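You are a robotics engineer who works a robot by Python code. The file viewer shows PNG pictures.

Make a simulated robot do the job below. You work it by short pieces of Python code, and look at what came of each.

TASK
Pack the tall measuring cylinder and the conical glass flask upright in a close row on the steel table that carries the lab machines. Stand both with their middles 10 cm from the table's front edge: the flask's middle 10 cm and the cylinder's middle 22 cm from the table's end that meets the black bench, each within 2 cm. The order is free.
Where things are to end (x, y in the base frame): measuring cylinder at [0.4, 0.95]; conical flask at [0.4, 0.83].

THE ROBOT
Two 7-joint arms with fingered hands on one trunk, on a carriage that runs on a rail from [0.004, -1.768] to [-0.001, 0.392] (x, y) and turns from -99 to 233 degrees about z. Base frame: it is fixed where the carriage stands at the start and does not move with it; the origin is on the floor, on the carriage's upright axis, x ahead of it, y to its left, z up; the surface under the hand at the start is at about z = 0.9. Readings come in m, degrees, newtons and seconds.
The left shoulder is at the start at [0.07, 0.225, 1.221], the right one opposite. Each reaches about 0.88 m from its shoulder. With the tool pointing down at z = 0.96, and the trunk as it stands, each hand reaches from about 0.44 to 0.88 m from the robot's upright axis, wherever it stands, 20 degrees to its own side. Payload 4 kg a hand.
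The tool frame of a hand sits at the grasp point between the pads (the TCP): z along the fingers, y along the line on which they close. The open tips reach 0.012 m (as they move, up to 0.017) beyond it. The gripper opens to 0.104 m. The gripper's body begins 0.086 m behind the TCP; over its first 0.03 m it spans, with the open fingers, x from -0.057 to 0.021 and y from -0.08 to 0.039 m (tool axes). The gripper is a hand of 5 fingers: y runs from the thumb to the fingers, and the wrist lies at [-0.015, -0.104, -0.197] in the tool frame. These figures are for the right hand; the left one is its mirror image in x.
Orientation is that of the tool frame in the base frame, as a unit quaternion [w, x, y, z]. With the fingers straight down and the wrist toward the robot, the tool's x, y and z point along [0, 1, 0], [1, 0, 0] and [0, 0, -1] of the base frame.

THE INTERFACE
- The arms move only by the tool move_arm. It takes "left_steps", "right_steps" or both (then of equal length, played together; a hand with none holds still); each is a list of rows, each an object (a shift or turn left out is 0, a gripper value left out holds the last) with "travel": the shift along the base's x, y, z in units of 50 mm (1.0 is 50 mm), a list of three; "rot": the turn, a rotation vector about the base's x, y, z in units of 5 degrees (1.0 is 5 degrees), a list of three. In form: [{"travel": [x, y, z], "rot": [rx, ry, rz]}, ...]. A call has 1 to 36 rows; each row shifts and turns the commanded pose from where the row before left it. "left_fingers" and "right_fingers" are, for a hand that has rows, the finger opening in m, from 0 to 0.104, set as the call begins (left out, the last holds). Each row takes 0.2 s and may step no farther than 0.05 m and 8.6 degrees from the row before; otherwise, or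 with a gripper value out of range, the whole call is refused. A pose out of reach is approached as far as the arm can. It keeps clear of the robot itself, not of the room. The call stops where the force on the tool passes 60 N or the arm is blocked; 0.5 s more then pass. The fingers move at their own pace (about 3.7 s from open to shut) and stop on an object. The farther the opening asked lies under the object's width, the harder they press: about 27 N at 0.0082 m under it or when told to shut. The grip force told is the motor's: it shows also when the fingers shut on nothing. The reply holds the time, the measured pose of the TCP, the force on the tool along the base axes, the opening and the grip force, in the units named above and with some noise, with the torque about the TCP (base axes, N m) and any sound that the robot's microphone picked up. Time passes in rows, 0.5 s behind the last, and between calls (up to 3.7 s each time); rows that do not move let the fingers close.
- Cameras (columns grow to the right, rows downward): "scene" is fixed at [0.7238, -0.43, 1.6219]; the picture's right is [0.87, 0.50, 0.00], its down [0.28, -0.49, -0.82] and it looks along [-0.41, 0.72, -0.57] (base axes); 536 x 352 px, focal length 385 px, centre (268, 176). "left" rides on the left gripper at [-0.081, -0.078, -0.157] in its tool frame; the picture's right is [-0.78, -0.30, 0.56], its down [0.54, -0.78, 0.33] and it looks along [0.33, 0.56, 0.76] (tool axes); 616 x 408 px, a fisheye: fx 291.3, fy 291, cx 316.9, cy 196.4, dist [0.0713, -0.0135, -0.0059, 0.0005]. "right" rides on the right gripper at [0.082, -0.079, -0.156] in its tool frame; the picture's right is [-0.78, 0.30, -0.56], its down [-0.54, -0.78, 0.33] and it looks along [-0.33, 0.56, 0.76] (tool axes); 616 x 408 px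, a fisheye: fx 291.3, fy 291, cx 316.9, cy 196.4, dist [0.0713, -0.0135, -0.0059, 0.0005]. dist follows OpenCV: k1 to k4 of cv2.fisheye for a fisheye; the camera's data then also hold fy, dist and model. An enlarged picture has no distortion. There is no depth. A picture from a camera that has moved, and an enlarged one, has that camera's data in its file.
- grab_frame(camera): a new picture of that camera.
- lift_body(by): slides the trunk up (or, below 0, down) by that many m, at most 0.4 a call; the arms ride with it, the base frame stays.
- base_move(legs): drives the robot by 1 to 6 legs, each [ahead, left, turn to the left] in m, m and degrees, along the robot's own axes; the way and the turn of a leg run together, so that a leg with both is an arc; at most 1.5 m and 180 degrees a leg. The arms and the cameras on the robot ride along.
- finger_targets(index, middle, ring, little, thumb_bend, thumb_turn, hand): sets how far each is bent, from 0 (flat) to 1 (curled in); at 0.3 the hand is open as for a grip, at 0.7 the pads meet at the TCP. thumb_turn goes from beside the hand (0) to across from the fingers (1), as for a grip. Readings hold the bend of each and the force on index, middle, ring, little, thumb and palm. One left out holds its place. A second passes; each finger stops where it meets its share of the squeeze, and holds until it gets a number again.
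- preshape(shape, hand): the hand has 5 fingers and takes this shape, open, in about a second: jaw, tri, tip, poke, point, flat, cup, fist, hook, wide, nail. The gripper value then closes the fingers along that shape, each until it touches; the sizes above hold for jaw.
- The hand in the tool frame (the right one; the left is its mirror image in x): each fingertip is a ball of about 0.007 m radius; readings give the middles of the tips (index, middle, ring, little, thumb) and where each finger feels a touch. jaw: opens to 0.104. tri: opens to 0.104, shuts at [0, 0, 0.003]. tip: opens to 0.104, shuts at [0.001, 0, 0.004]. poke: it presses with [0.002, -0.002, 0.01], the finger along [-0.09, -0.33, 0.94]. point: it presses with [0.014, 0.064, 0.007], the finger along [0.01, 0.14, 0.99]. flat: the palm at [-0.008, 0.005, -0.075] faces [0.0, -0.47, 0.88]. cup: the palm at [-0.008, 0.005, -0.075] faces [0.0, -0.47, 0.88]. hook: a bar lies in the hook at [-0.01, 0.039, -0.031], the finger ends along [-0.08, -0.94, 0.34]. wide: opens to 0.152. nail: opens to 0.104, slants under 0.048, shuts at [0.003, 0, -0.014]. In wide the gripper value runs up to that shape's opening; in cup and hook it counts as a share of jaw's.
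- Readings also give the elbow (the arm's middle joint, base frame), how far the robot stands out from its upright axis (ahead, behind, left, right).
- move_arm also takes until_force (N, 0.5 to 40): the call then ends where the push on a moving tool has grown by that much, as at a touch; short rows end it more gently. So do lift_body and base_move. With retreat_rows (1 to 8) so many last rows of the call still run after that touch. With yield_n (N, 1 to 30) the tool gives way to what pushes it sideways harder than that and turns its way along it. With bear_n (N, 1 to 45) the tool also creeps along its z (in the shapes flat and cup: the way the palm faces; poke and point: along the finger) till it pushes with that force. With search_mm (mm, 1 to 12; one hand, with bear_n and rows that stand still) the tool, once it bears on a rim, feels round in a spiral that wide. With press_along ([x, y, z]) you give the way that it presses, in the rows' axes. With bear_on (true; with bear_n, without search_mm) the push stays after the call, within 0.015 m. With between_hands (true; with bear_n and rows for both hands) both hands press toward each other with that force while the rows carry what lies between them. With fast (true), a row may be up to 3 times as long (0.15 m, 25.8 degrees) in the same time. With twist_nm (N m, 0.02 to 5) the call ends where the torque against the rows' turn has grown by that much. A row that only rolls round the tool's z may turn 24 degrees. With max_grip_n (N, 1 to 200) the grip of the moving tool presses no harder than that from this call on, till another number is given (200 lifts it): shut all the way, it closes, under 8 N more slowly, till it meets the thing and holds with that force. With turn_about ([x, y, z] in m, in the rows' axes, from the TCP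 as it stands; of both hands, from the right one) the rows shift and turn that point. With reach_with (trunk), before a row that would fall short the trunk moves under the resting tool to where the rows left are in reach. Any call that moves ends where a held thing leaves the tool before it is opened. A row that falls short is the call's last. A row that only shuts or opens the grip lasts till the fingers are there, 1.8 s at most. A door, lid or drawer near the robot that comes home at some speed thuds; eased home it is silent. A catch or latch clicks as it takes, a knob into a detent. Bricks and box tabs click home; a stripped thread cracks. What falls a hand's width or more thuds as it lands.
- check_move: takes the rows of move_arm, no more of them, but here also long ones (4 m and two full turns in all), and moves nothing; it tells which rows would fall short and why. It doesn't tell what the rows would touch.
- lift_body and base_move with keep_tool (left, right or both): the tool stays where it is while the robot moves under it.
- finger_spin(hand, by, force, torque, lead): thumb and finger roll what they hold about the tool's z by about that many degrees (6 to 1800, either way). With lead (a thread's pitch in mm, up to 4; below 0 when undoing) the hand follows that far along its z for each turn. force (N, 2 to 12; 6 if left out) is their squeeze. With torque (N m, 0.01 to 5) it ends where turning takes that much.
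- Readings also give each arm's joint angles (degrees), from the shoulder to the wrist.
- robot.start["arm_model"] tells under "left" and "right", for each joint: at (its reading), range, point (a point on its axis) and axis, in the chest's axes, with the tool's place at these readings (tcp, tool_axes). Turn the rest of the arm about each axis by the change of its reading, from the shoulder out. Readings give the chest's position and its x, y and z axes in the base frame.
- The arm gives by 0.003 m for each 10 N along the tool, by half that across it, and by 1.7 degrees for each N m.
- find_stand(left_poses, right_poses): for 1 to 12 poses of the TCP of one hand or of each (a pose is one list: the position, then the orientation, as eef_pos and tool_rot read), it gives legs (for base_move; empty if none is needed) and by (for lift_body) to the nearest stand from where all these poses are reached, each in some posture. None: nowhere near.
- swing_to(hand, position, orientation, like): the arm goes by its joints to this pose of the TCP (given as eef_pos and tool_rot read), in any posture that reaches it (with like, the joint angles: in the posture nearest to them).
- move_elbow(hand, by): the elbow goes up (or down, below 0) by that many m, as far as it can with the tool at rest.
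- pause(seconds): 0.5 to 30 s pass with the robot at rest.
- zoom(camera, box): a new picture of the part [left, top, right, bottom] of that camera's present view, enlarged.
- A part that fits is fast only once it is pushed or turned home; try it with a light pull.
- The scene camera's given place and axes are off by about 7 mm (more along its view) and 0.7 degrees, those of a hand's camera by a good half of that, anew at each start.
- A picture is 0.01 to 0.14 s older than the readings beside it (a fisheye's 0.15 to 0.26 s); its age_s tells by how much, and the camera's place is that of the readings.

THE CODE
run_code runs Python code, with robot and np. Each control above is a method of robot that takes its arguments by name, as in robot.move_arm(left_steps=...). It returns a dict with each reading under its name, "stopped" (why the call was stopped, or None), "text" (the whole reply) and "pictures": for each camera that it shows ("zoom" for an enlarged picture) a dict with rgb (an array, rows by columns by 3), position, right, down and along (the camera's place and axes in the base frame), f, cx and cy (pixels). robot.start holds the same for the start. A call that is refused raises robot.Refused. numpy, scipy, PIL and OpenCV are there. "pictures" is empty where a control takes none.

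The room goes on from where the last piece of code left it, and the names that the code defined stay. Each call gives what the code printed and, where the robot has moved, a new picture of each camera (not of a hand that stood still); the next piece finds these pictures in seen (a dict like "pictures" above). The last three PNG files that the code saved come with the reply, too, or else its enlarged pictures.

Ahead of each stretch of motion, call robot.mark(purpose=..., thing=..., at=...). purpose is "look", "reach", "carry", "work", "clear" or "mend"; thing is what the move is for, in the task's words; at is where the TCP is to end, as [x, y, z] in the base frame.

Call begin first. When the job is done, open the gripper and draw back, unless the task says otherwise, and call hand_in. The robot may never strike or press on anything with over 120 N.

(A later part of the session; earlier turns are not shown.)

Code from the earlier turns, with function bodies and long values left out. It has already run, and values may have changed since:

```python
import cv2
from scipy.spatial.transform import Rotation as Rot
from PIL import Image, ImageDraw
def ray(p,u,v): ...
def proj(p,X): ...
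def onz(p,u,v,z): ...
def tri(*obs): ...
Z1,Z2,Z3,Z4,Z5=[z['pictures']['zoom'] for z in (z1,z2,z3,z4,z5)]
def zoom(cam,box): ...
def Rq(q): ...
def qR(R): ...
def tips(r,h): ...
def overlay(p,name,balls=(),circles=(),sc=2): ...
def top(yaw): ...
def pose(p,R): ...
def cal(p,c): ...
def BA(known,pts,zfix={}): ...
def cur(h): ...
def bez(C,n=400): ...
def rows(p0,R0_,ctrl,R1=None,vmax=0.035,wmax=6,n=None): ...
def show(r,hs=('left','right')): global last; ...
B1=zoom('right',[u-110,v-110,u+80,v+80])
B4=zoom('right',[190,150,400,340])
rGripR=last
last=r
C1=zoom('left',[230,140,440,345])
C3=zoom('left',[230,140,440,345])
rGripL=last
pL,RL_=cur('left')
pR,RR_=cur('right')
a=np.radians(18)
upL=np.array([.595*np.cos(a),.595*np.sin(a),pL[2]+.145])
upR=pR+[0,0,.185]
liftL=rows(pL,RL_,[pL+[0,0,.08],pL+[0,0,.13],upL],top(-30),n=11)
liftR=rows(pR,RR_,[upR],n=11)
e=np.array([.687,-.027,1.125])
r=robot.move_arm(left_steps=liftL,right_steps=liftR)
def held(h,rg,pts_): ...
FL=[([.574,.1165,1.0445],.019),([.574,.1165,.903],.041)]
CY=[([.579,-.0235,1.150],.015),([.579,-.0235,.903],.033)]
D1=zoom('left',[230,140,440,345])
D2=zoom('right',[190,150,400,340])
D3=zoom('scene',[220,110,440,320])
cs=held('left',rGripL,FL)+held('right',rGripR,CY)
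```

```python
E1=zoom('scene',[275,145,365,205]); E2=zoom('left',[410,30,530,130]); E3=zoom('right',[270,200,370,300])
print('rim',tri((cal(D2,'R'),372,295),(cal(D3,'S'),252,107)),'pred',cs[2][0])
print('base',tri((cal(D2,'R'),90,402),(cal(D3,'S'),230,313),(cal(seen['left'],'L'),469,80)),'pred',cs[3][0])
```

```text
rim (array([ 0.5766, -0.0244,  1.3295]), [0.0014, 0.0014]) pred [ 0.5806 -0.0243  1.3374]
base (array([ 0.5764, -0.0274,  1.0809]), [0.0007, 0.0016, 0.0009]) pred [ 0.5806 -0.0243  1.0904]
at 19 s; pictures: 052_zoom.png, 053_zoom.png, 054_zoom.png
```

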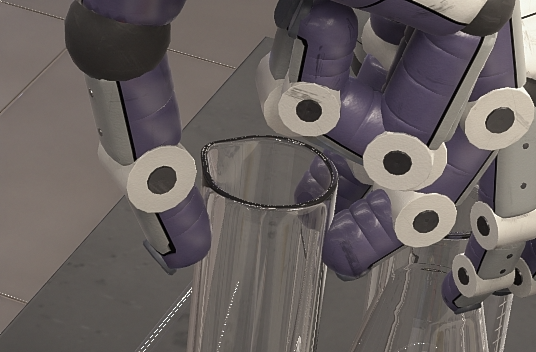

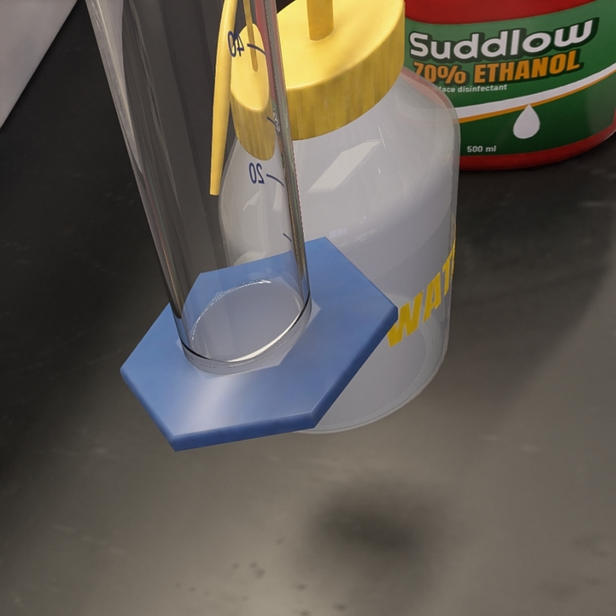

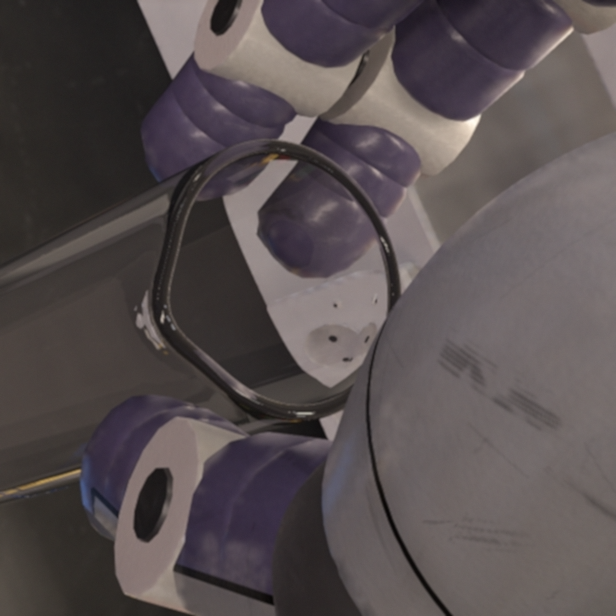

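```python
r=robot.pause(seconds=0.5); show(r)
E3b=zoom('right',[270,200,370,300]); E2b=zoom('left',[410,30,530,130])
def shift(a,b,box):
    x0,y0,x1,y1=box; A=cv2.cvtColor(a['rgb'],cv2.COLOR_RGB2GRAY);B=cv2.cvtColor(b['rgb'],cv2.COLOR_RGB2GRAY)
    m=cv2.matchTemplate(B,A[y0:y1,x0:x1],cv2.TM_CCOEFF_NORMED); _,v,_,l=cv2.minMaxLoc(m); return l[0]-x0,l[1]-y0,round(v,2)
print(shift(E3,E3b,(120,240,230,370)),shift(E2,E2b,(120,300,330,460)))
Image.fromarray(np.hstack([B4['rgb'],D2['rgb']])).save('o1.png')
Image.fromarray(np.hstack([E3['rgb'],E3b['rgb']])).save('o2.png')
```

```text
t 19.3 stopped None base [-0.0002, 0.0016, 0.1] chest [0.0005, 0.0004, 1.2206]
  left eef_pos [0.5661, 0.1847, 1.1757]
  left tool_rot [-0.004, 0.868, 0.497, 0.001]
  left wrist_force [0.3, 0.4, -1.4]
  left ft_torque [-0.01, 0.0, -0.01]
  left finger_gap 0.0267
  left gripper_force 11.7
  left finger forces [5.8, 6.1, 0.1, 0.1, 11.3, 0.1]
  left fingertips [[-0.0094, 0.0198, 0.0041], [0.009, 0.0189, 0.0047], [0.0252, -0.0043, -0.066], [0.0371, -0.0059, -0.0701], [-0.0006, -0.0237, 0.0044]]
  left joint angles [-45.5, 131.9, 57.4, 103.2, 105.9, -51.9, 19.9]
  left elbow [0.2495, 0.4667, 1.3803]
  right eef_pos [0.5807, -0.0232, 1.3184]
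  right tool_rot [0.002, 0.423, 0.906, 0.001]
  right wrist_force [0.6, 0.5, -2.1]
  right ft_torque [0.01, -0.02, 0.01]
  right finger_gap 0.0216
  right gripper_force 12.0
  right finger forces [6.7, 6.4, 0.0, 0.0, 11.4, 0.0]
  right fingertips [[0.0082, 0.0171, 0.0037], [-0.0102, 0.0149, 0.0041], [-0.0246, -0.0038, -0.0658], [-0.0368, -0.0059, -0.0712], [0.0005, -0.0214, 0.0031]]
  right joint angles [119.4, 23.7, -82.5, 76.7, 101.3, -78.6, 18.3]
  right elbow [0.3496, -0.344, 1.3782]
 + left_mean force [0.15, 0.16, -1.27]
 + left_touch [[-0.007, 0.0161, 0.0043], [0.0054, 0.015, 0.0036], None, None, [-0.0005, -0.0193, 0.0027]]
 + right_mean force [0.12, 0.05, -1.01]
 + right_touch [[0.0054, 0.0124, 0.0037], [-0.0066, 0.0111, 0.0038], None, None, [0.0, -0.016, 0.0036]]
(0, 0, 0.98) (-1, -3, 0.99)
at 19 s; pictures: scene, o1.png, o2.png
```

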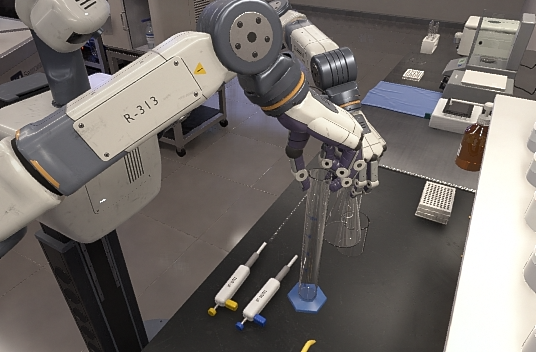

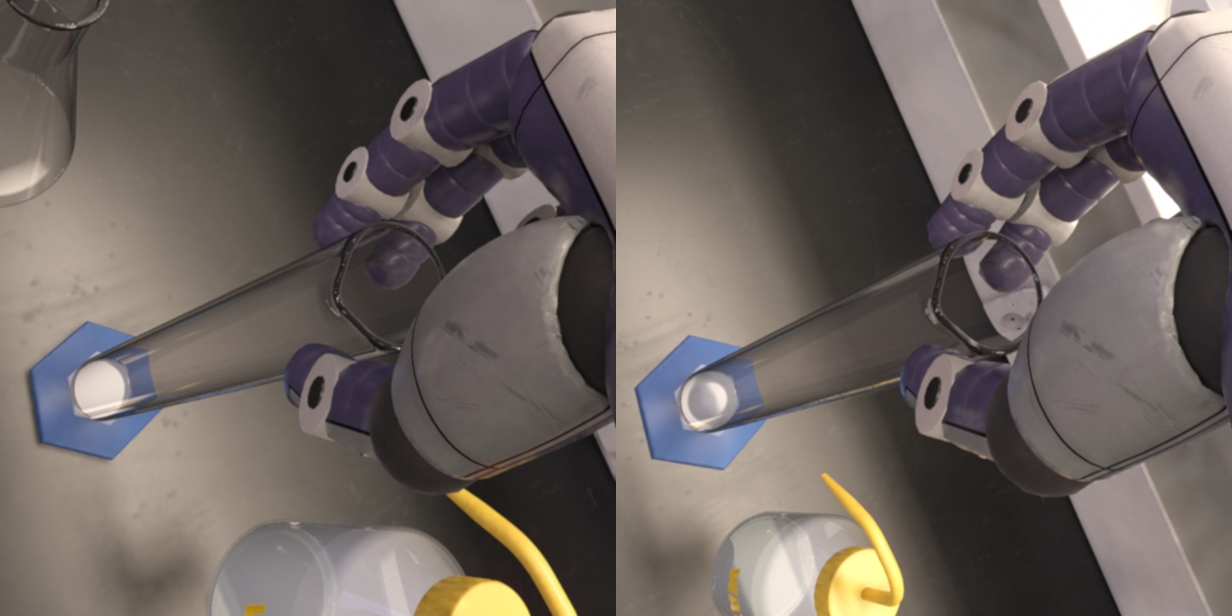

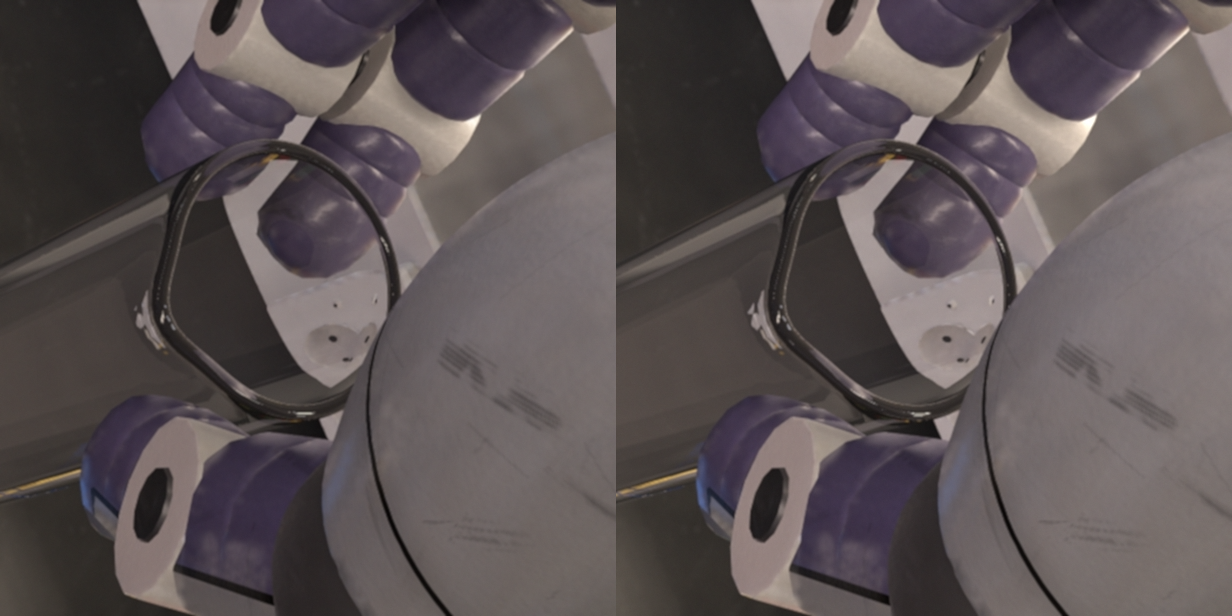

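```python
def hexinfo(p,c,vs,z):
    X=np.array([onz(cal(p,c),u,v,z) for u,v in vs]); d=np.diff(X,axis=0)
    print(X[:,:2].round(4).tolist(), (np.degrees(np.arctan2(d[:,1],d[:,0]))%60).round(1), np.linalg.norm(d,axis=1))
hexinfo(B1,'R',[(108,355.5),(47.5,404),(56,477),(129,496)],.903)
hexinfo(B4,'R',[(87,322),(28,371),(38,444),(111,459)],.903)
hexinfo(C1,'L',[(562,22),(519.5,79),(556,136)],.903)
hexinfo(C3,'L',[(493,41),(531,103),(615,98)],.903)
hexinfo(D2,'R',[(71,336),(19,386),(35,459),(108,469)],1.083)
hexinfo(E2,'L',[(200,272),(121,369),(172,438),(314,419),(397,307),(325,238)],1.084)
print(r['text'][-600:])
```

```text
[[0.5902, 0.0089], [0.5583, -0.0011], [0.5509, -0.0325], [0.5762, -0.055]] [17.4 16.9 18.4] [0.0335 0.0322 0.0338]
[[0.5842, 0.0089], [0.5521, -0.0017], [0.5451, -0.0336], [0.5714, -0.0548]] [18.3 17.7 21.1] [0.0339 0.0326 0.0338]
[[0.6024, -0.0451], [0.6108, -0.0139], [0.5848, 0.0089]] [14.9 18.7] [0.0323 0.0346]
[[0.61, -0.0146], [0.5842, 0.0087], [0.5549, 0.0]] [17.9 16.5] [0.0348 0.0306]
[[0.5784, 0.005], [0.5493, -0.0072], [0.5447, -0.0404], [0.5719, -0.06]] [22.7 22.1 24.3] [0.0316 0.0335 0.0336]
[[0.5999, -0.0486], [0.6058, -0.0152], [0.5804, 0.0036], [0.5494, -0.0079], [0.5461, -0.0415], [0.5724, -0.0609]] [20.1 23.3 20.3 24.4 23.5] [0.0339 0.0315 0.0331 0.0338 0.0327]
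right_fingertips: [[0.0082, 0.0171, 0.0037], [-0.0102, 0.0149, 0.0041], [-0.0246, -0.0038, -0.0658], [-0.0368, -0.0059, -0.0712], [0.0005, -0.0214, 0.0031]]
right_touch: [[0.0054, 0.0124, 0.0037], [-0.0066, 0.0111, 0.0038], -, -, [0.0, -0.016, 0.0036]]
right_joint angles: [119.4, 23.7, -82.5, 76.7, 101.3, -78.6, 18.3]
right_elbow: [0.3496, -0.344, 1.3782]
trunk travel left (down, up): [-0.716, 0.224]
robot x, y, heading: [-0.0002, 0.0016, 0.1]
stands out: [0.637, 0.228, 0.612, 1.989]
chest position: [0.0005, 0.0004, 1.2206]
chest axes: [[1.0, 0.0, -0.0003], [0.0, 1.0, 0.0], [0.0003, 0.0, 1.0]]
at 19 s; pictures: none, as the robot has not moved
```

```python
robot.mark(purpose='carry',thing='measuring cylinder',at=[0.4,0.95,1.14])
r=robot.move_arm(right_steps=[{}],right_fingers=0.0,max_grip_n=20); show(r,['right'])
E3c=zoom('right',[270,200,370,300])
print(shift(E3,E3c,(120,240,230,370)))
Image.fromarray(np.hstack([E3['rgb'],E3c['rgb']])).save('o2.png')
```

```text
t 20.0 stopped None base [-0.0002, 0.0016, 0.1] chest [0.0005, 0.0004, 1.2206]
  right eef_pos [0.5807, -0.0233, 1.3184]
  right tool_rot [0.002, 0.423, 0.906, 0.001]
  right wrist_force [-0.8, -0.1, -1.5]
  right ft_torque [0.01, -0.01, 0.01]
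  right finger_gap 0.0181
  right gripper_force 20.4
  right finger forces [10.2, 10.5, 0.0, 0.1, 18.8, 0.0]
  right fingertips [[0.0101, 0.0138, 0.0046], [-0.0092, 0.0149, 0.0045], [-0.0246, -0.0038, -0.0658], [-0.0368, -0.0059, -0.0712], [-0.0012, -0.0212, 0.0028]]
  right joint angles [119.4, 23.7, -82.6, 76.7, 101.3, -78.6, 18.3]
  right elbow [0.3496, -0.344, 1.3782]
 + left_mean force [-0.17, 0.46, -1.18]
 + left_touch [[-0.0066, 0.0156, 0.0036], [0.0074, 0.0152, 0.0032], None, None, [-0.0004, -0.019, 0.0024]]
 + right_mean force [0.16, -0.03, -1.14]
 + right_touch [[0.0085, 0.0117, 0.0043], [-0.0061, 0.0114, 0.0037], None, None, [-0.0005, -0.0169, 0.003]]
 + right joints allow a turn about the tool's z of [110.0, -80.0]
(-5, 7, 0.88)
at 20 s; pictures: scene, right, o2.png
```

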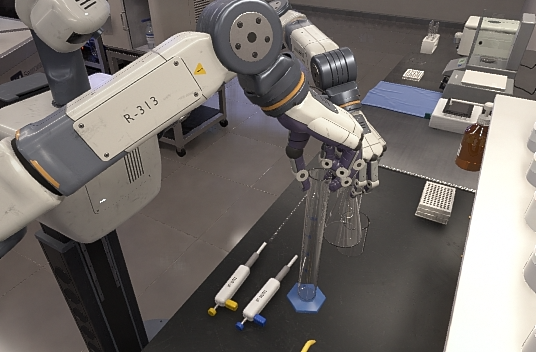

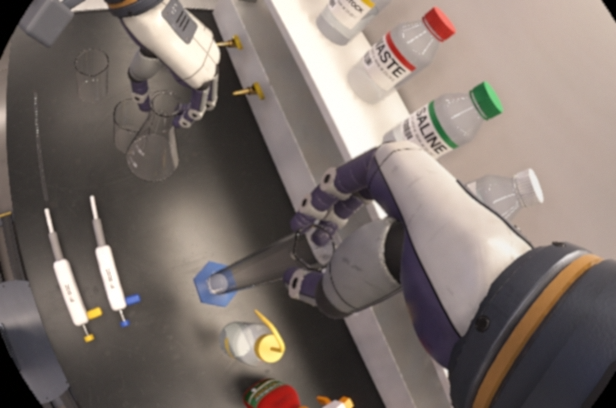

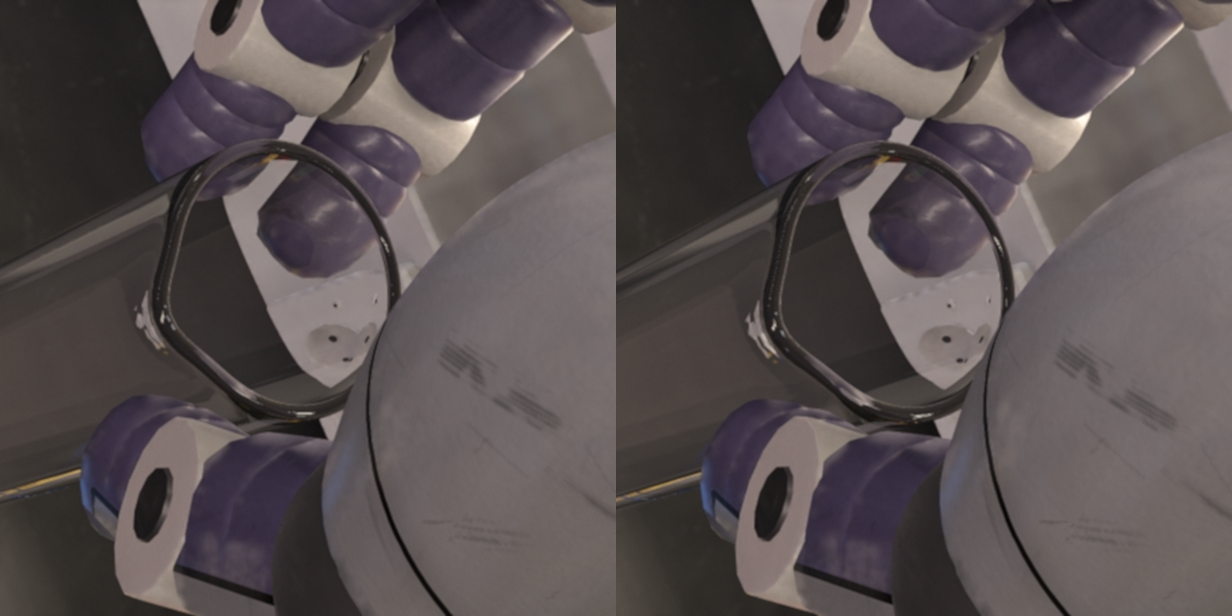

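```python
robot.mark(purpose='carry',thing='conical flask and measuring cylinder',at=[0.4,0.83,1.03])
r=robot.base_move(legs=[[0,0.15,0]]); show(r)
E3d=zoom('right',[270,200,370,300]); D1b=zoom('left',[230,140,440,345])
print(shift(E3c,E3d,(120,240,230,370)))
Image.fromarray(np.hstack([E3c['rgb'],E3d['rgb']])).save('o2.png')
Image.fromarray(np.hstack([D1['rgb'],D1b['rgb']])).save('o1.png')
```

```text
t 21.9 stopped None base [0.0004, 0.1473, 0.0] chest [0.0001, 0.1493, 1.2192]
  left eef_pos [0.5642, 0.3373, 1.1766]
  left tool_rot [-0.002, 0.867, 0.499, 0.0]
  left wrist_force [-0.1, 0.5, -1.0]
  left ft_torque [-0.01, -0.01, 0.01]
  left finger_gap 0.027
  left gripper_force 12.0
  left finger forces [5.1, 5.6, 0.0, 0.1, 11.3, 0.0]
  left fingertips [[-0.0094, 0.0198, 0.0041], [0.0099, 0.0188, 0.0042], [0.0252, -0.0043, -0.066], [0.0371, -0.0059, -0.0701], [-0.0006, -0.0237, 0.0044]]
  left joint angles [-45.5, 131.8, 57.4, 103.2, 106.0, -51.9, 19.9]
  left elbow [0.2471, 0.6168, 1.3814]
  right eef_pos [0.5811, 0.1285, 1.3189]
  right tool_rot [0.0, 0.42, 0.908, 0.0]
  right wrist_force [-1.1, 0.1, -1.4]
  right ft_torque [-0.02, 0.01, 0.02]
  right finger_gap 0.0181
  right gripper_force 20.0
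  right finger forces [12.4, 11.1, 0.0, 0.0, 19.2, 0.0]
  right fingertips [[0.0082, 0.0147, 0.0038], [-0.0092, 0.0149, 0.0045], [-0.0246, -0.0038, -0.0658], [-0.0368, -0.0059, -0.0712], [0.0008, -0.0214, 0.0031]]
  right joint angles [119.3, 23.7, -82.5, 76.5, 101.5, -78.7, 18.3]
  right elbow [0.3502, -0.1941, 1.3787]
 + left_touch [[-0.0074, 0.0165, 0.004], [0.0066, 0.0147, 0.003], None, None, [-0.0002, -0.0195, 0.0032]]
 + right_touch [[0.006, 0.0107, 0.0037], [-0.0062, 0.0107, 0.0053], None, None, [0.0005, -0.0163, 0.003]]
(-5, -4, 0.82)
at 22 s; pictures: scene, right, left, o2.png, o1.png
```

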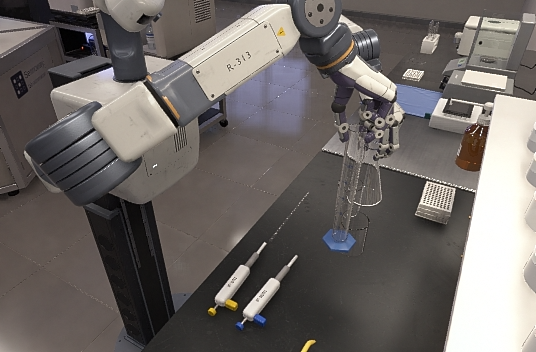

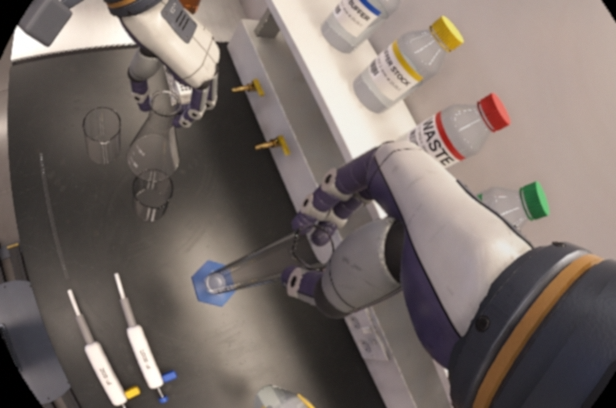

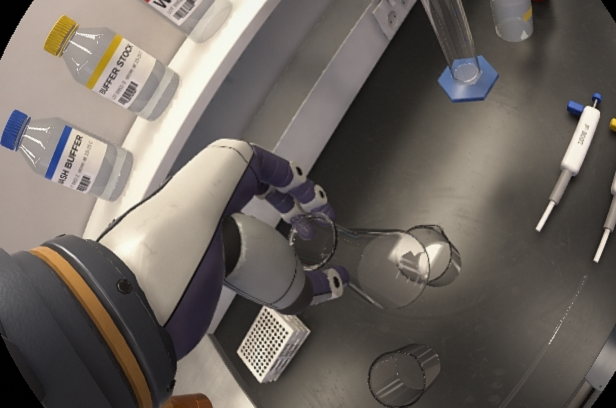

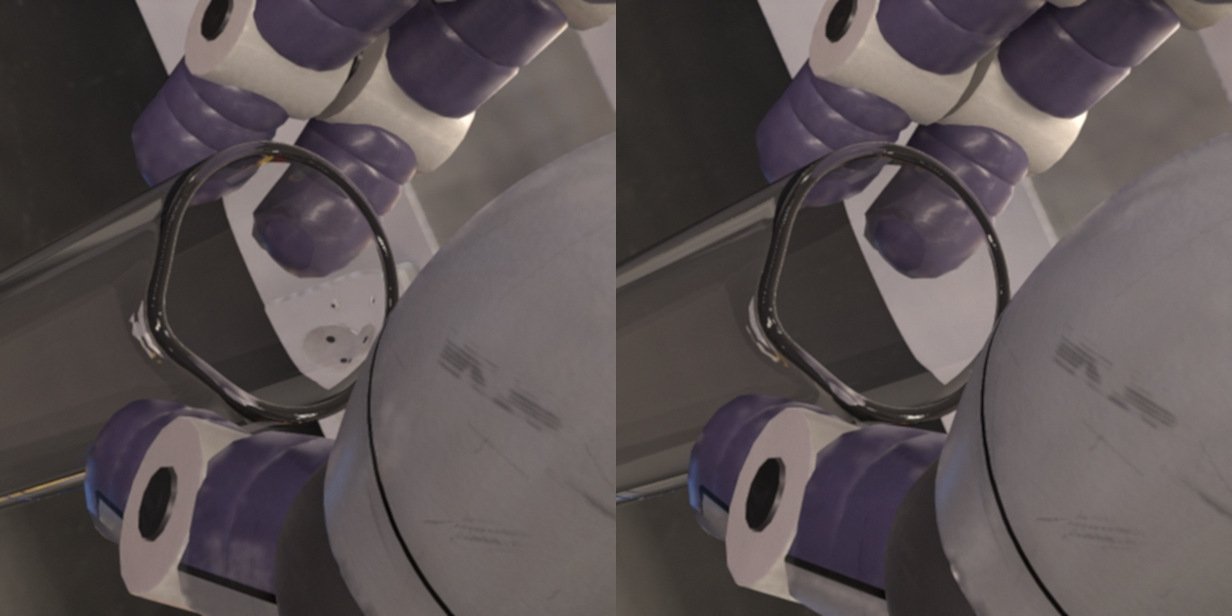

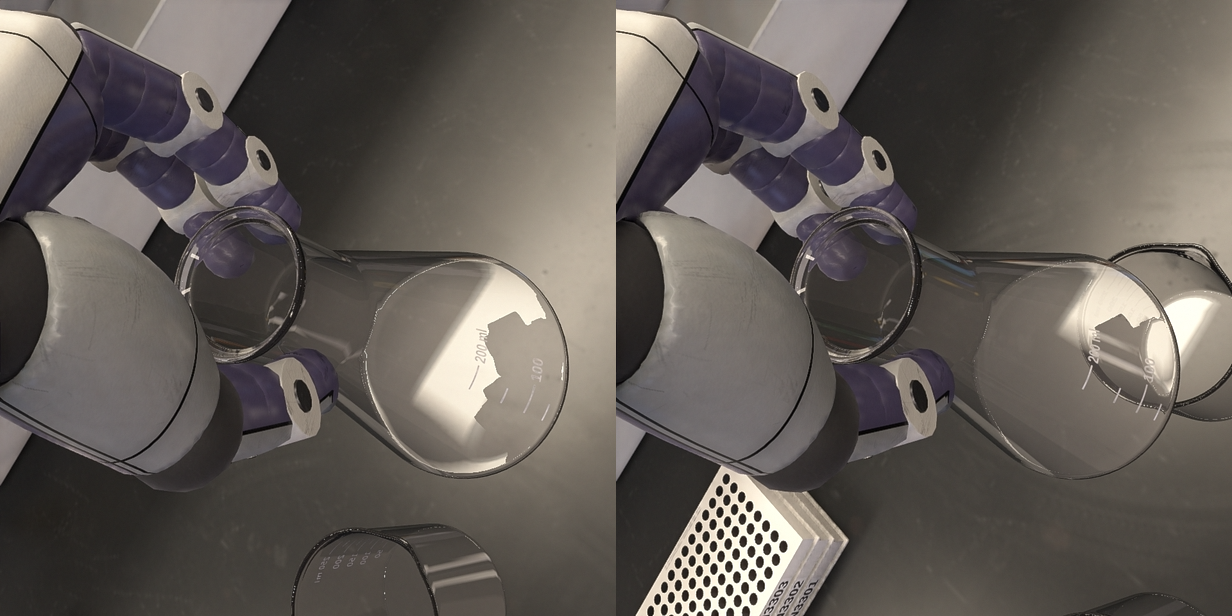

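```python
robot.mark(purpose='carry',thing='conical flask and measuring cylinder',at=[0.4,0.83,1.176])
r=robot.base_move(legs=[[0,0.238,0],[0,0,29.7]]); show(r)
E3e=zoom('right',[270,200,370,300])
print(shift(E3d,E3e,(120,240,230,370)))
Image.fromarray(np.hstack([E3d['rgb'],E3e['rgb']])).save('o2.png')
```

```text
t 25.3 stopped None base [-0.0001, 0.3844, 30.6] chest [0.0006, 0.3827, 1.2212]
  left eef_pos [0.3924, 0.8304, 1.1744]
  left tool_rot [-0.003, 0.706, 0.708, -0.001]
  left wrist_force [0.6, 0.2, -1.3]
  left ft_torque [0.0, 0.02, 0.0]
  left finger_gap 0.027
  left gripper_force 11.6
  left finger forces [4.7, 6.2, 0.0, 0.1, 11.4, 0.0]
  left fingertips [[-0.0094, 0.0198, 0.0041], [0.0104, 0.0194, 0.004], [0.0252, -0.0043, -0.066], [0.0371, -0.0059, -0.0701], [0.0004, -0.024, 0.0038]]
  left joint angles [-45.5, 131.8, 57.4, 103.3, 106.0, -51.9, 19.9]
  left elbow [-0.0252, 0.9093, 1.3796]
  right eef_pos [0.5105, 0.6576, 1.3181]
  right tool_rot [0.0, 0.169, 0.986, 0.001]
  right wrist_force [-0.6, -0.2, -1.5]
  right ft_torque [0.0, 0.03, -0.02]
  right finger_gap 0.018
  right gripper_force 19.9
  right finger forces [11.6, 10.0, 0.0, 0.0, 18.6, 0.1]
  right fingertips [[0.0082, 0.0147, 0.0038], [-0.0092, 0.0149, 0.0045], [-0.0246, -0.0038, -0.0658], [-0.0368, -0.0059, -0.0712], [0.0001, -0.0228, 0.0034]]
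  right joint angles [119.3, 23.7, -82.5, 76.5, 101.5, -78.7, 18.3]
  right elbow [0.4742, 0.2654, 1.3806]
 + left_touch [[-0.0069, 0.016, 0.0042], [0.0067, 0.0152, 0.0028], None, None, [0.0005, -0.0186, 0.0036]]
 + right_touch [[0.0057, 0.011, 0.0034], [-0.0072, 0.011, 0.0033], None, None, [-0.0001, -0.0167, 0.0034]]
(250, -240, 0.36)
at 25 s; pictures: scene, right, left, o2.png
```

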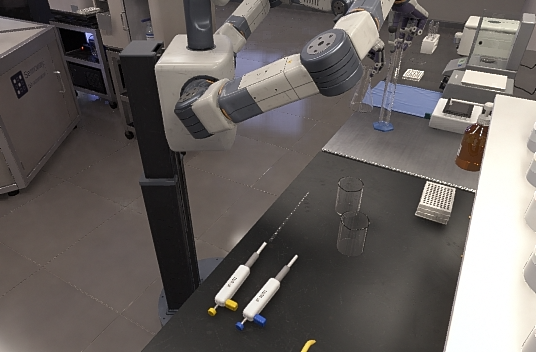

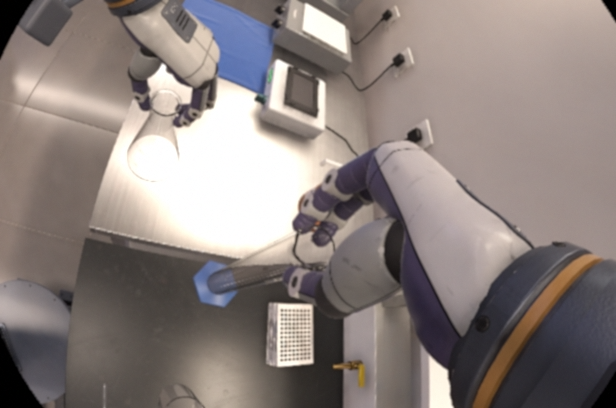

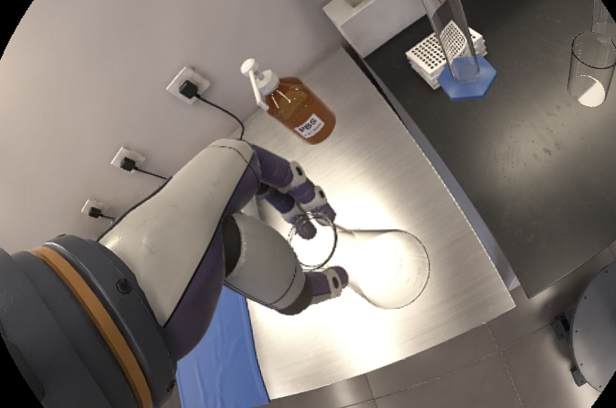

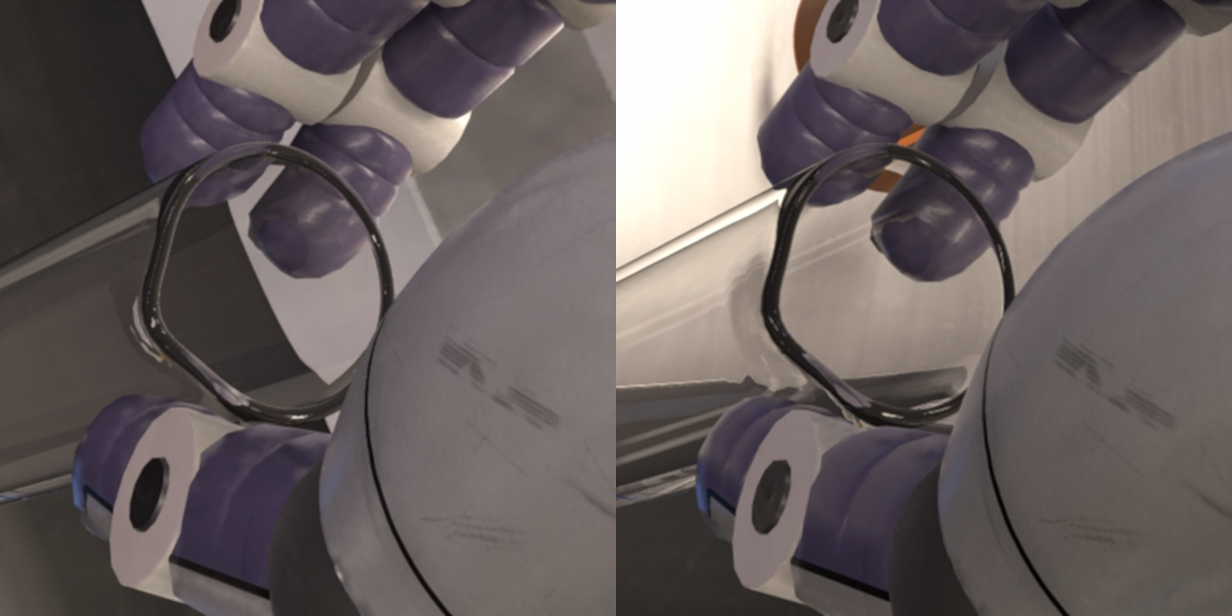

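```python
L2,R2,S2=[cal(seen[k],c) for k,c in(('left','L'),('right','R'),('scene','S'))]
print('corner',tri((L2,515,306),(R2,89,227),(cal(Z2,'S'),118,214),(cal(Z5,'L'),316,418)))
print('corner hands',tri((L2,515,306),(R2,89,227)))
print('front',onz(L2,272,400,.9),onz(L2,400,360,.9),'end',onz(L2,400,118,.9),'cloth',onz(L2,268,398,.9),onz(L2,246,300,.9))
print('flask rim',tri((L2,313,241),(R2,166,102)),'base',tri((L2,393,270),(R2,153,158)))
print('cyl base',tri((L2,468,78),(R2,216,284),(S2,384,126)))
F1=zoom('left',[430,230,570,370]); F2=zoom('right',[60,70,240,260])
pL,RL_=cur('left')
print(robot.check_move(left_steps=rows(pL,RL_,[[.4,.83,1.02]]))['text'])
```

```text
corner (array([0.3008, 0.7329, 0.8975]), [0.0007, 0.0005, 0.0012, 0.001])
corner hands (array([0.3005, 0.7334, 0.8934]), [0.0, 0.0])
front [0.3001 1.1765 0.9   ] [0.3012 0.9119 0.9   ] end [0.6685 0.7287 0.9   ] cloth [0.3056 1.1854 0.9   ] [0.5105 1.1816 0.9   ]
flask rim (array([0.3915, 0.8278, 1.1907]), [0.0008, 0.0008]) base (array([0.3917, 0.8286, 1.0447]), [0.0007, 0.0007])
cyl base (array([0.5137, 0.6533, 1.0827]), [0.0023, 0.001, 0.0032])
every row is in reach
left fingertips at the last pose, as now bent (base frame): [[0.419, 0.822, 1.017], [0.418, 0.841, 1.017], [0.396, 0.855, 1.087], [0.393, 0.867, 1.091], [0.375, 0.83, 1.018]]
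at 25 s; pictures: scene, 069_zoom.png, 070_zoom.png
```

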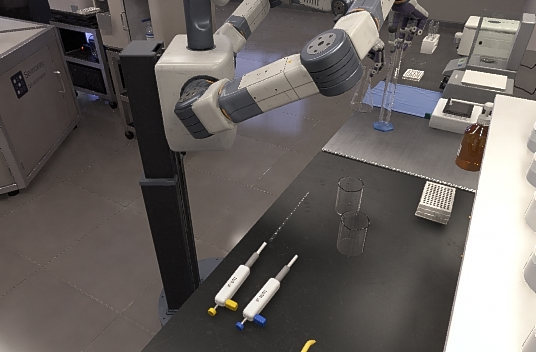

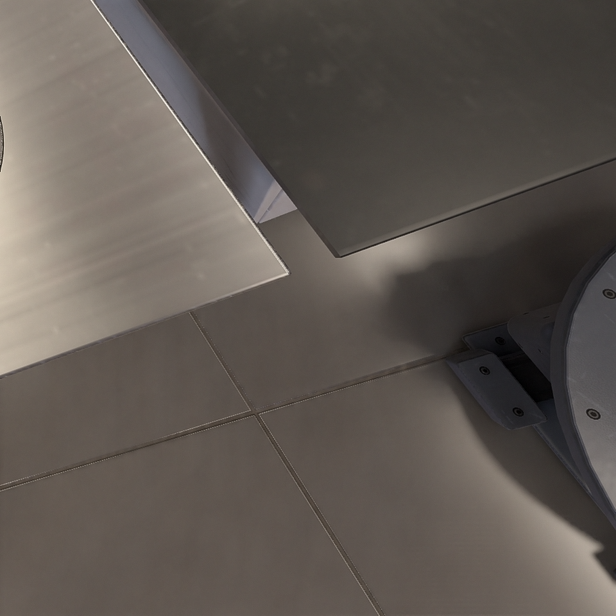

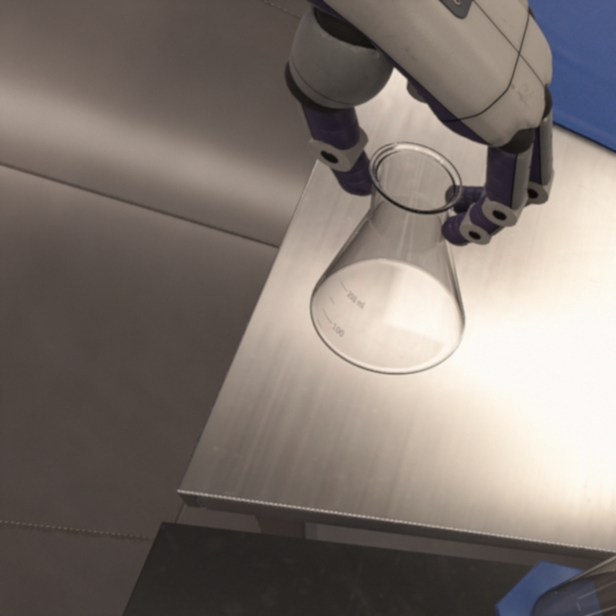

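```python
robot.mark(purpose='carry',thing='conical flask',at=[0.401,0.831,1.029])
pL,RL_=cur('left')
r=robot.move_arm(left_steps=rows(pL,RL_,[[.401,.831,1.10],[.401,.831,1.039]],n=8)); show(r,['left'])
if r['stopped'] is None:
    r=robot.move_arm(left_steps=[{'travel':[0,0,-.04]}]*9,until_force=2.5); show(r,['left'])
G1=zoom('scene',[300,90,420,180]); G2=zoom('right',[80,90,260,270])
```

```text
t 27.2 stopped None base [-0.0001, 0.3844, 30.6] chest [0.0007, 0.3852, 1.2209]
  left eef_pos [0.3992, 0.8316, 1.0369]
  left tool_rot [-0.003, 0.706, 0.708, 0.0]
  left wrist_force [-0.3, -0.5, -2.1]
  left ft_torque [0.04, 0.02, -0.03]
  left finger_gap 0.0269
  left gripper_force 12.1
  left finger forces [5.1, 8.1, 0.0, 0.1, 12.1, 0.0]
  left fingertips [[-0.0094, 0.0198, 0.0041], [0.0076, 0.0193, 0.0043], [0.0252, -0.0043, -0.066], [0.0371, -0.0059, -0.0701], [0.0004, -0.024, 0.0038]]
  left joint angles [-57.0, 132.8, 49.0, 107.9, 87.4, -36.0, 31.7]
  left elbow [0.0061, 0.9262, 1.3424]
 + left_touch [[-0.0068, 0.0141, 0.004], [0.0061, 0.0152, 0.0025], None, None, [0.0005, -0.0192, 0.0029]]
 + right_touch [[0.0058, 0.0109, 0.0048], [-0.0068, 0.0112, 0.0033], None, None, [0.0, -0.0169, 0.0029]]
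 + left joints allow a turn about the tool's z of [80.0, -70.0]
t 29.2 stopped stopped in row 8 (left hand): the force on the tool changed by as much as was asked; the commanded pose now lies on the row's line, as far along as the tool got base [-0.0001, 0.3844, 30.6] chest [0.0007, 0.3853, 1.2208]
  left eef_pos [0.4009, 0.8329, 1.0291]
  left tool_rot [-0.003, 0.706, 0.708, -0.001]
  left wrist_force [-0.5, -0.1, 0.0]
  left ft_torque [-0.01, 0.02, 0.0]
  left finger_gap 0.028
  left gripper_force 11.6
  left finger forces [5.2, 6.9, 0.0, 0.0, 11.8, 0.1]
  left fingertips [[-0.0094, 0.0198, 0.0041], [0.0085, 0.0178, 0.0031], [0.0252, -0.0043, -0.066], [0.0371, -0.0059, -0.0701], [-0.0009, -0.024, 0.0031]]
  left joint angles [-57.8, 133.3, 48.5, 107.6, 86.3, -35.0, 32.6]
  left elbow [0.0066, 0.9265, 1.3417]
 + left_touch [[-0.007, 0.0151, 0.0036], [0.0066, 0.0134, 0.0029], None, None, [-0.0009, -0.0186, 0.0031]]
 + right_touch [[0.0061, 0.0117, 0.0038], [-0.0075, 0.0111, 0.0041], None, None, [0.0003, -0.017, 0.0031]]
 + left joints allow a turn about the tool's z of [70.0, -60.0]
 + stopped in row 8 (left hand) the force on the tool changed by as much as was asked; the commanded pose now lies on the row's line, as far along as the tool got
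at 29 s; pictures: scene, left, 075_zoom.png, 076_zoom.png
```

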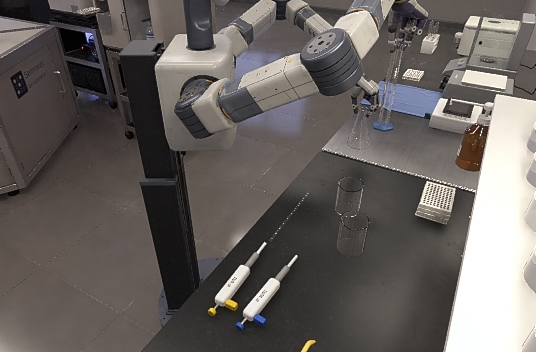

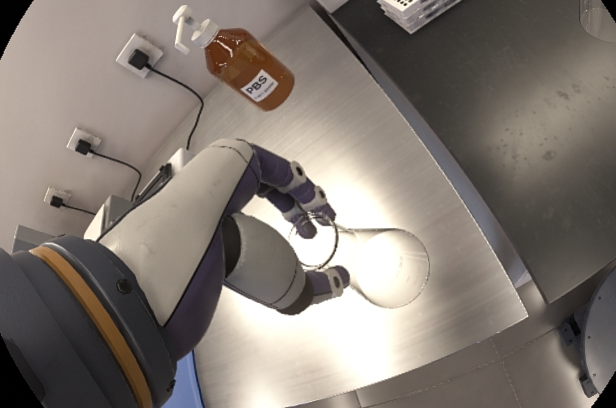

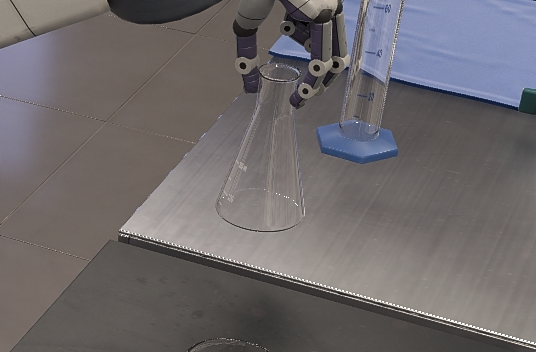

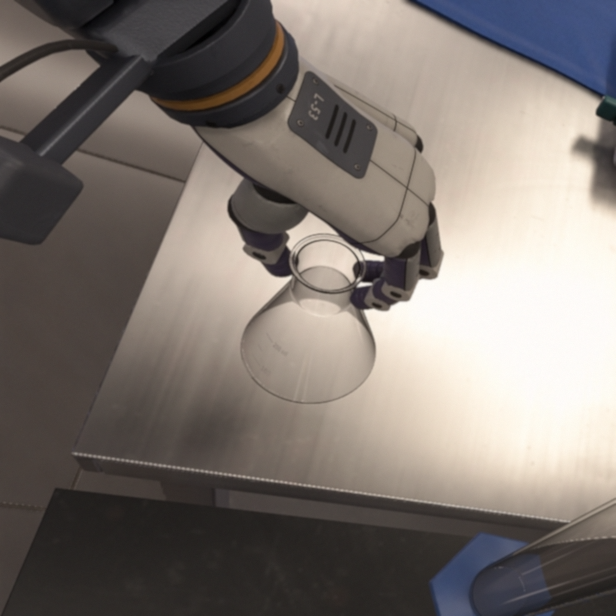

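```python
outL=[0.33,0.85,1.15]
robot.mark(purpose='clear',thing='conical flask',at=outL)
r=robot.move_arm(left_steps=[{}],left_fingers=0.07); show(r,['left'])
if r['left_finger_gap']>0.058:
    pL,RL_=cur('left')
    r=robot.move_arm(left_steps=rows(pL,RL_,[pL+[0,0,.07],pL+[0,0,.11],outL],n=8)); show(r,['left'])
G1=zoom('scene',[300,90,420,180]); G2=zoom('right',[80,90,260,270])
cs=[([.4,.83,1.045],.019),([.4,.83,.903],.041)]
overlay(cal(G1,'S'),'o1.png',circles=cs,sc=1); overlay(cal(G2,'R'),'o2.png',circles=cs,sc=1)
```

```text
t 30.8 stopped None base [-0.0001, 0.3844, 30.6] chest [0.0007, 0.3852, 1.2209]
  left eef_pos [0.401, 0.8328, 1.029]
  left tool_rot [-0.002, 0.706, 0.708, -0.001]
  left wrist_force [0.4, 1.0, -0.3]
  left ft_torque [0.0, -0.02, 0.03]
  left finger_gap 0.07
  left gripper_force 0.2
  left finger forces [0.0, 0.1, 0.0, 0.0, 0.1, 0.1]
  left fingertips [[-0.0087, 0.042, 0.0038], [0.0098, 0.042, 0.0034], [0.0255, -0.0064, -0.0569], [0.0369, -0.0082, -0.0623], [0.0004, -0.0433, 0.0028]]
  left joint angles [-57.8, 133.3, 48.5, 107.6, 86.2, -35.0, 32.7]
  left elbow [0.0075, 0.9255, 1.3402]
 + left_mean force [0.11, 0.07, 0.03]
 + right_mean force [0.17, 0.01, -1.37]
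 + right_touch [[0.0057, 0.0116, 0.0041], [-0.0072, 0.0112, 0.0037], None, None, [0.0003, -0.0171, 0.0027]]
 + left joints allow a turn about the tool's z of [70.0, -60.0]
t 32.9 stopped None base [-0.0001, 0.3844, 30.6] chest [0.0005, 0.3851, 1.2211]
  left eef_pos [0.3297, 0.8497, 1.1519]
  left tool_rot [-0.001, 0.706, 0.708, 0.0]
  left wrist_force [0.2, 0.0, -0.2]
  left ft_torque [-0.01, 0.01, -0.01]
  left finger_gap 0.0701
  left gripper_force 0.0
  left finger forces [0.1, 0.0, 0.1, 0.1, 0.0, 0.0]
  left fingertips [[-0.0087, 0.042, 0.0038], [0.0098, 0.042, 0.0034], [0.0248, -0.0066, -0.0555], [0.0349, -0.0075, -0.0626], [0.0004, -0.0433, 0.0028]]
  left joint angles [-41.5, 120.0, 53.5, 113.1, 102.0, -52.9, 18.7]
  left elbow [-0.0867, 0.9282, 1.3516]
 + right_touch [[0.0064, 0.0108, 0.0039], [-0.0078, 0.0119, 0.004], None, None, [-0.0002, -0.0172, 0.0017]]
 + left joints allow a turn about the tool's z of [130.0, -110.0]
at 33 s; pictures: scene, left, o1.png, o2.png
```

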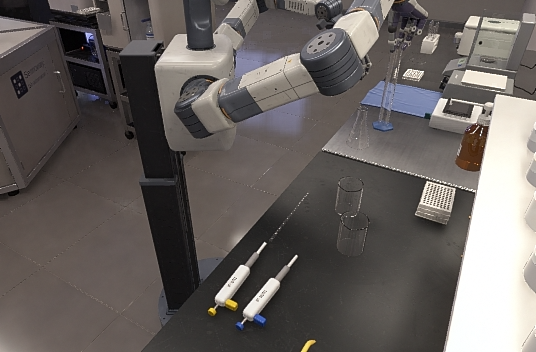

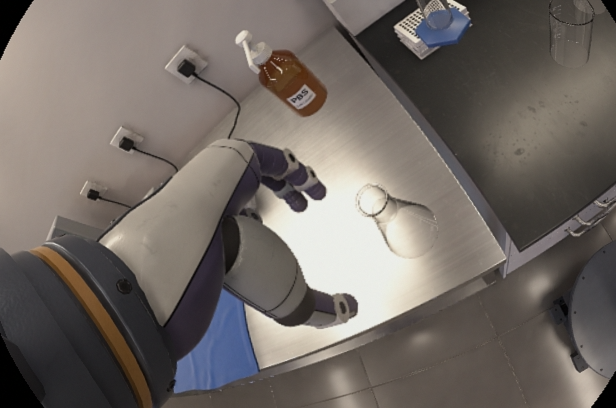

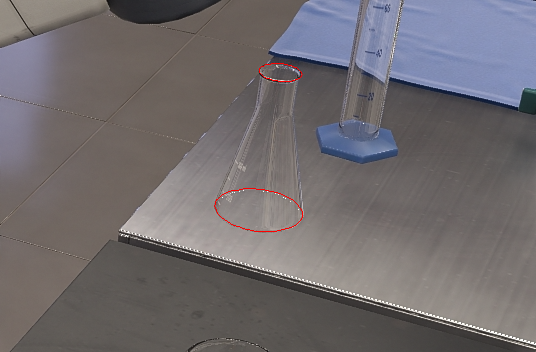

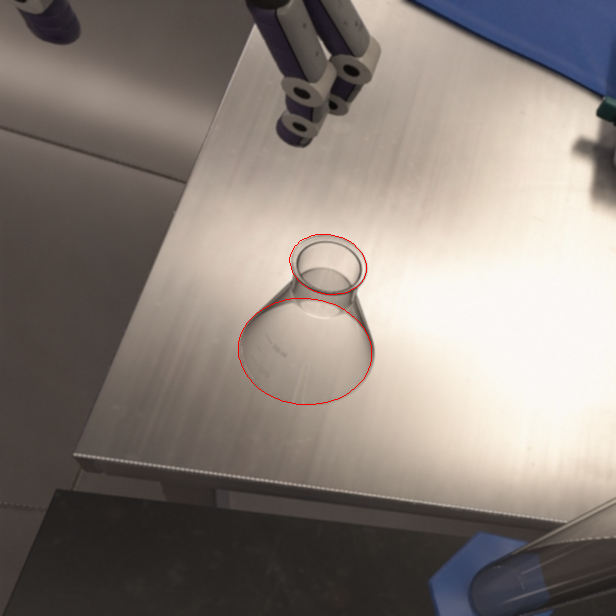

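```python
print('cyl foot',tri((cal(seen['left'],'L'),443,24),(cal(G1,'S'),357,143)))
th=24; b=np.r_[last['robot x, y, heading'][:2],0]
e=b+Rot.from_euler('z',-th,degrees=True).apply(np.array([.4,.953,1.128])-b)
pR,RR_=cur('right')
c=robot.check_move(right_steps=rows(pR,RR_,[[e[0],e[1],1.315],[e[0],e[1],1.27],e],n=12))['text']; print(c)
if c.startswith('every row'):
    robot.mark(purpose='carry',thing='measuring cylinder',at=[0.4,0.95,1.138])
    r=robot.base_move(legs=[[0,0,th]]); show(r)
    E3f=zoom('right',[270,200,370,300]); H1=zoom('right',[170,240,270,340]); H2=zoom('left',[400,0,490,70])
```

```text
cyl foot (array([0.5136, 0.652 , 1.083 ]), [0.0003, 0.0003])
every row is in reach
right fingertips at the last pose, as now bent (base frame): [[0.595, 0.757, 1.124], [0.611, 0.752, 1.124], [0.619, 0.728, 1.194], [0.63, 0.722, 1.199], [0.59, 0.72, 1.125]]
t 34.6 stopped None base [-0.0017, 0.3838, 54.0] chest [-0.0006, 0.3834, 1.222]
  left eef_pos [0.1213, 0.9427, 1.1513]
  left tool_rot [-0.004, 0.549, 0.836, -0.001]
  left wrist_force [-1.1, 0.7, -0.4]
  left ft_torque [-0.04, 0.05, 0.02]
  left finger_gap 0.0701
  left gripper_force 0.0
  left finger forces [0.1, 0.0, 0.0, 0.0, 0.0, 0.0]
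  left fingertips [[-0.0087, 0.042, 0.0038], [0.0098, 0.042, 0.0034], [0.0248, -0.0066, -0.0555], [0.0349, -0.0075, -0.0626], [0.0004, -0.0433, 0.0028]]
  left joint angles [-41.6, 120.1, 53.5, 113.0, 102.0, -52.9, 18.7]
  left elbow [-0.2954, 0.848, 1.3546]
  right eef_pos [0.362, 0.839, 1.3186]
  right tool_rot [0.0, -0.032, 0.999, 0.002]
  right wrist_force [-0.2, 0.1, -1.6]
  right ft_torque [0.02, 0.01, 0.03]
  right finger_gap 0.018
  right gripper_force 19.6
  right finger forces [11.6, 10.1, 0.0, 0.0, 18.6, 0.1]
  right fingertips [[0.0082, 0.0147, 0.0038], [-0.0098, 0.0155, 0.0035], [-0.0246, -0.0038, -0.0658], [-0.0368, -0.0059, -0.0712], [0.0001, -0.0228, 0.0034]]
  right joint angles [119.2, 23.8, -82.5, 76.6, 101.4, -78.6, 18.3]
  right elbow [0.4792, 0.4591, 1.3798]
 + right_touch [[0.0051, 0.0113, 0.0037], [-0.0069, 0.0106, 0.0041], None, None, [-0.0003, -0.0162, 0.0033]]
at 35 s; pictures: scene, right, left, 085_zoom.png, 086_zoom.png, 087_zoom.png
```

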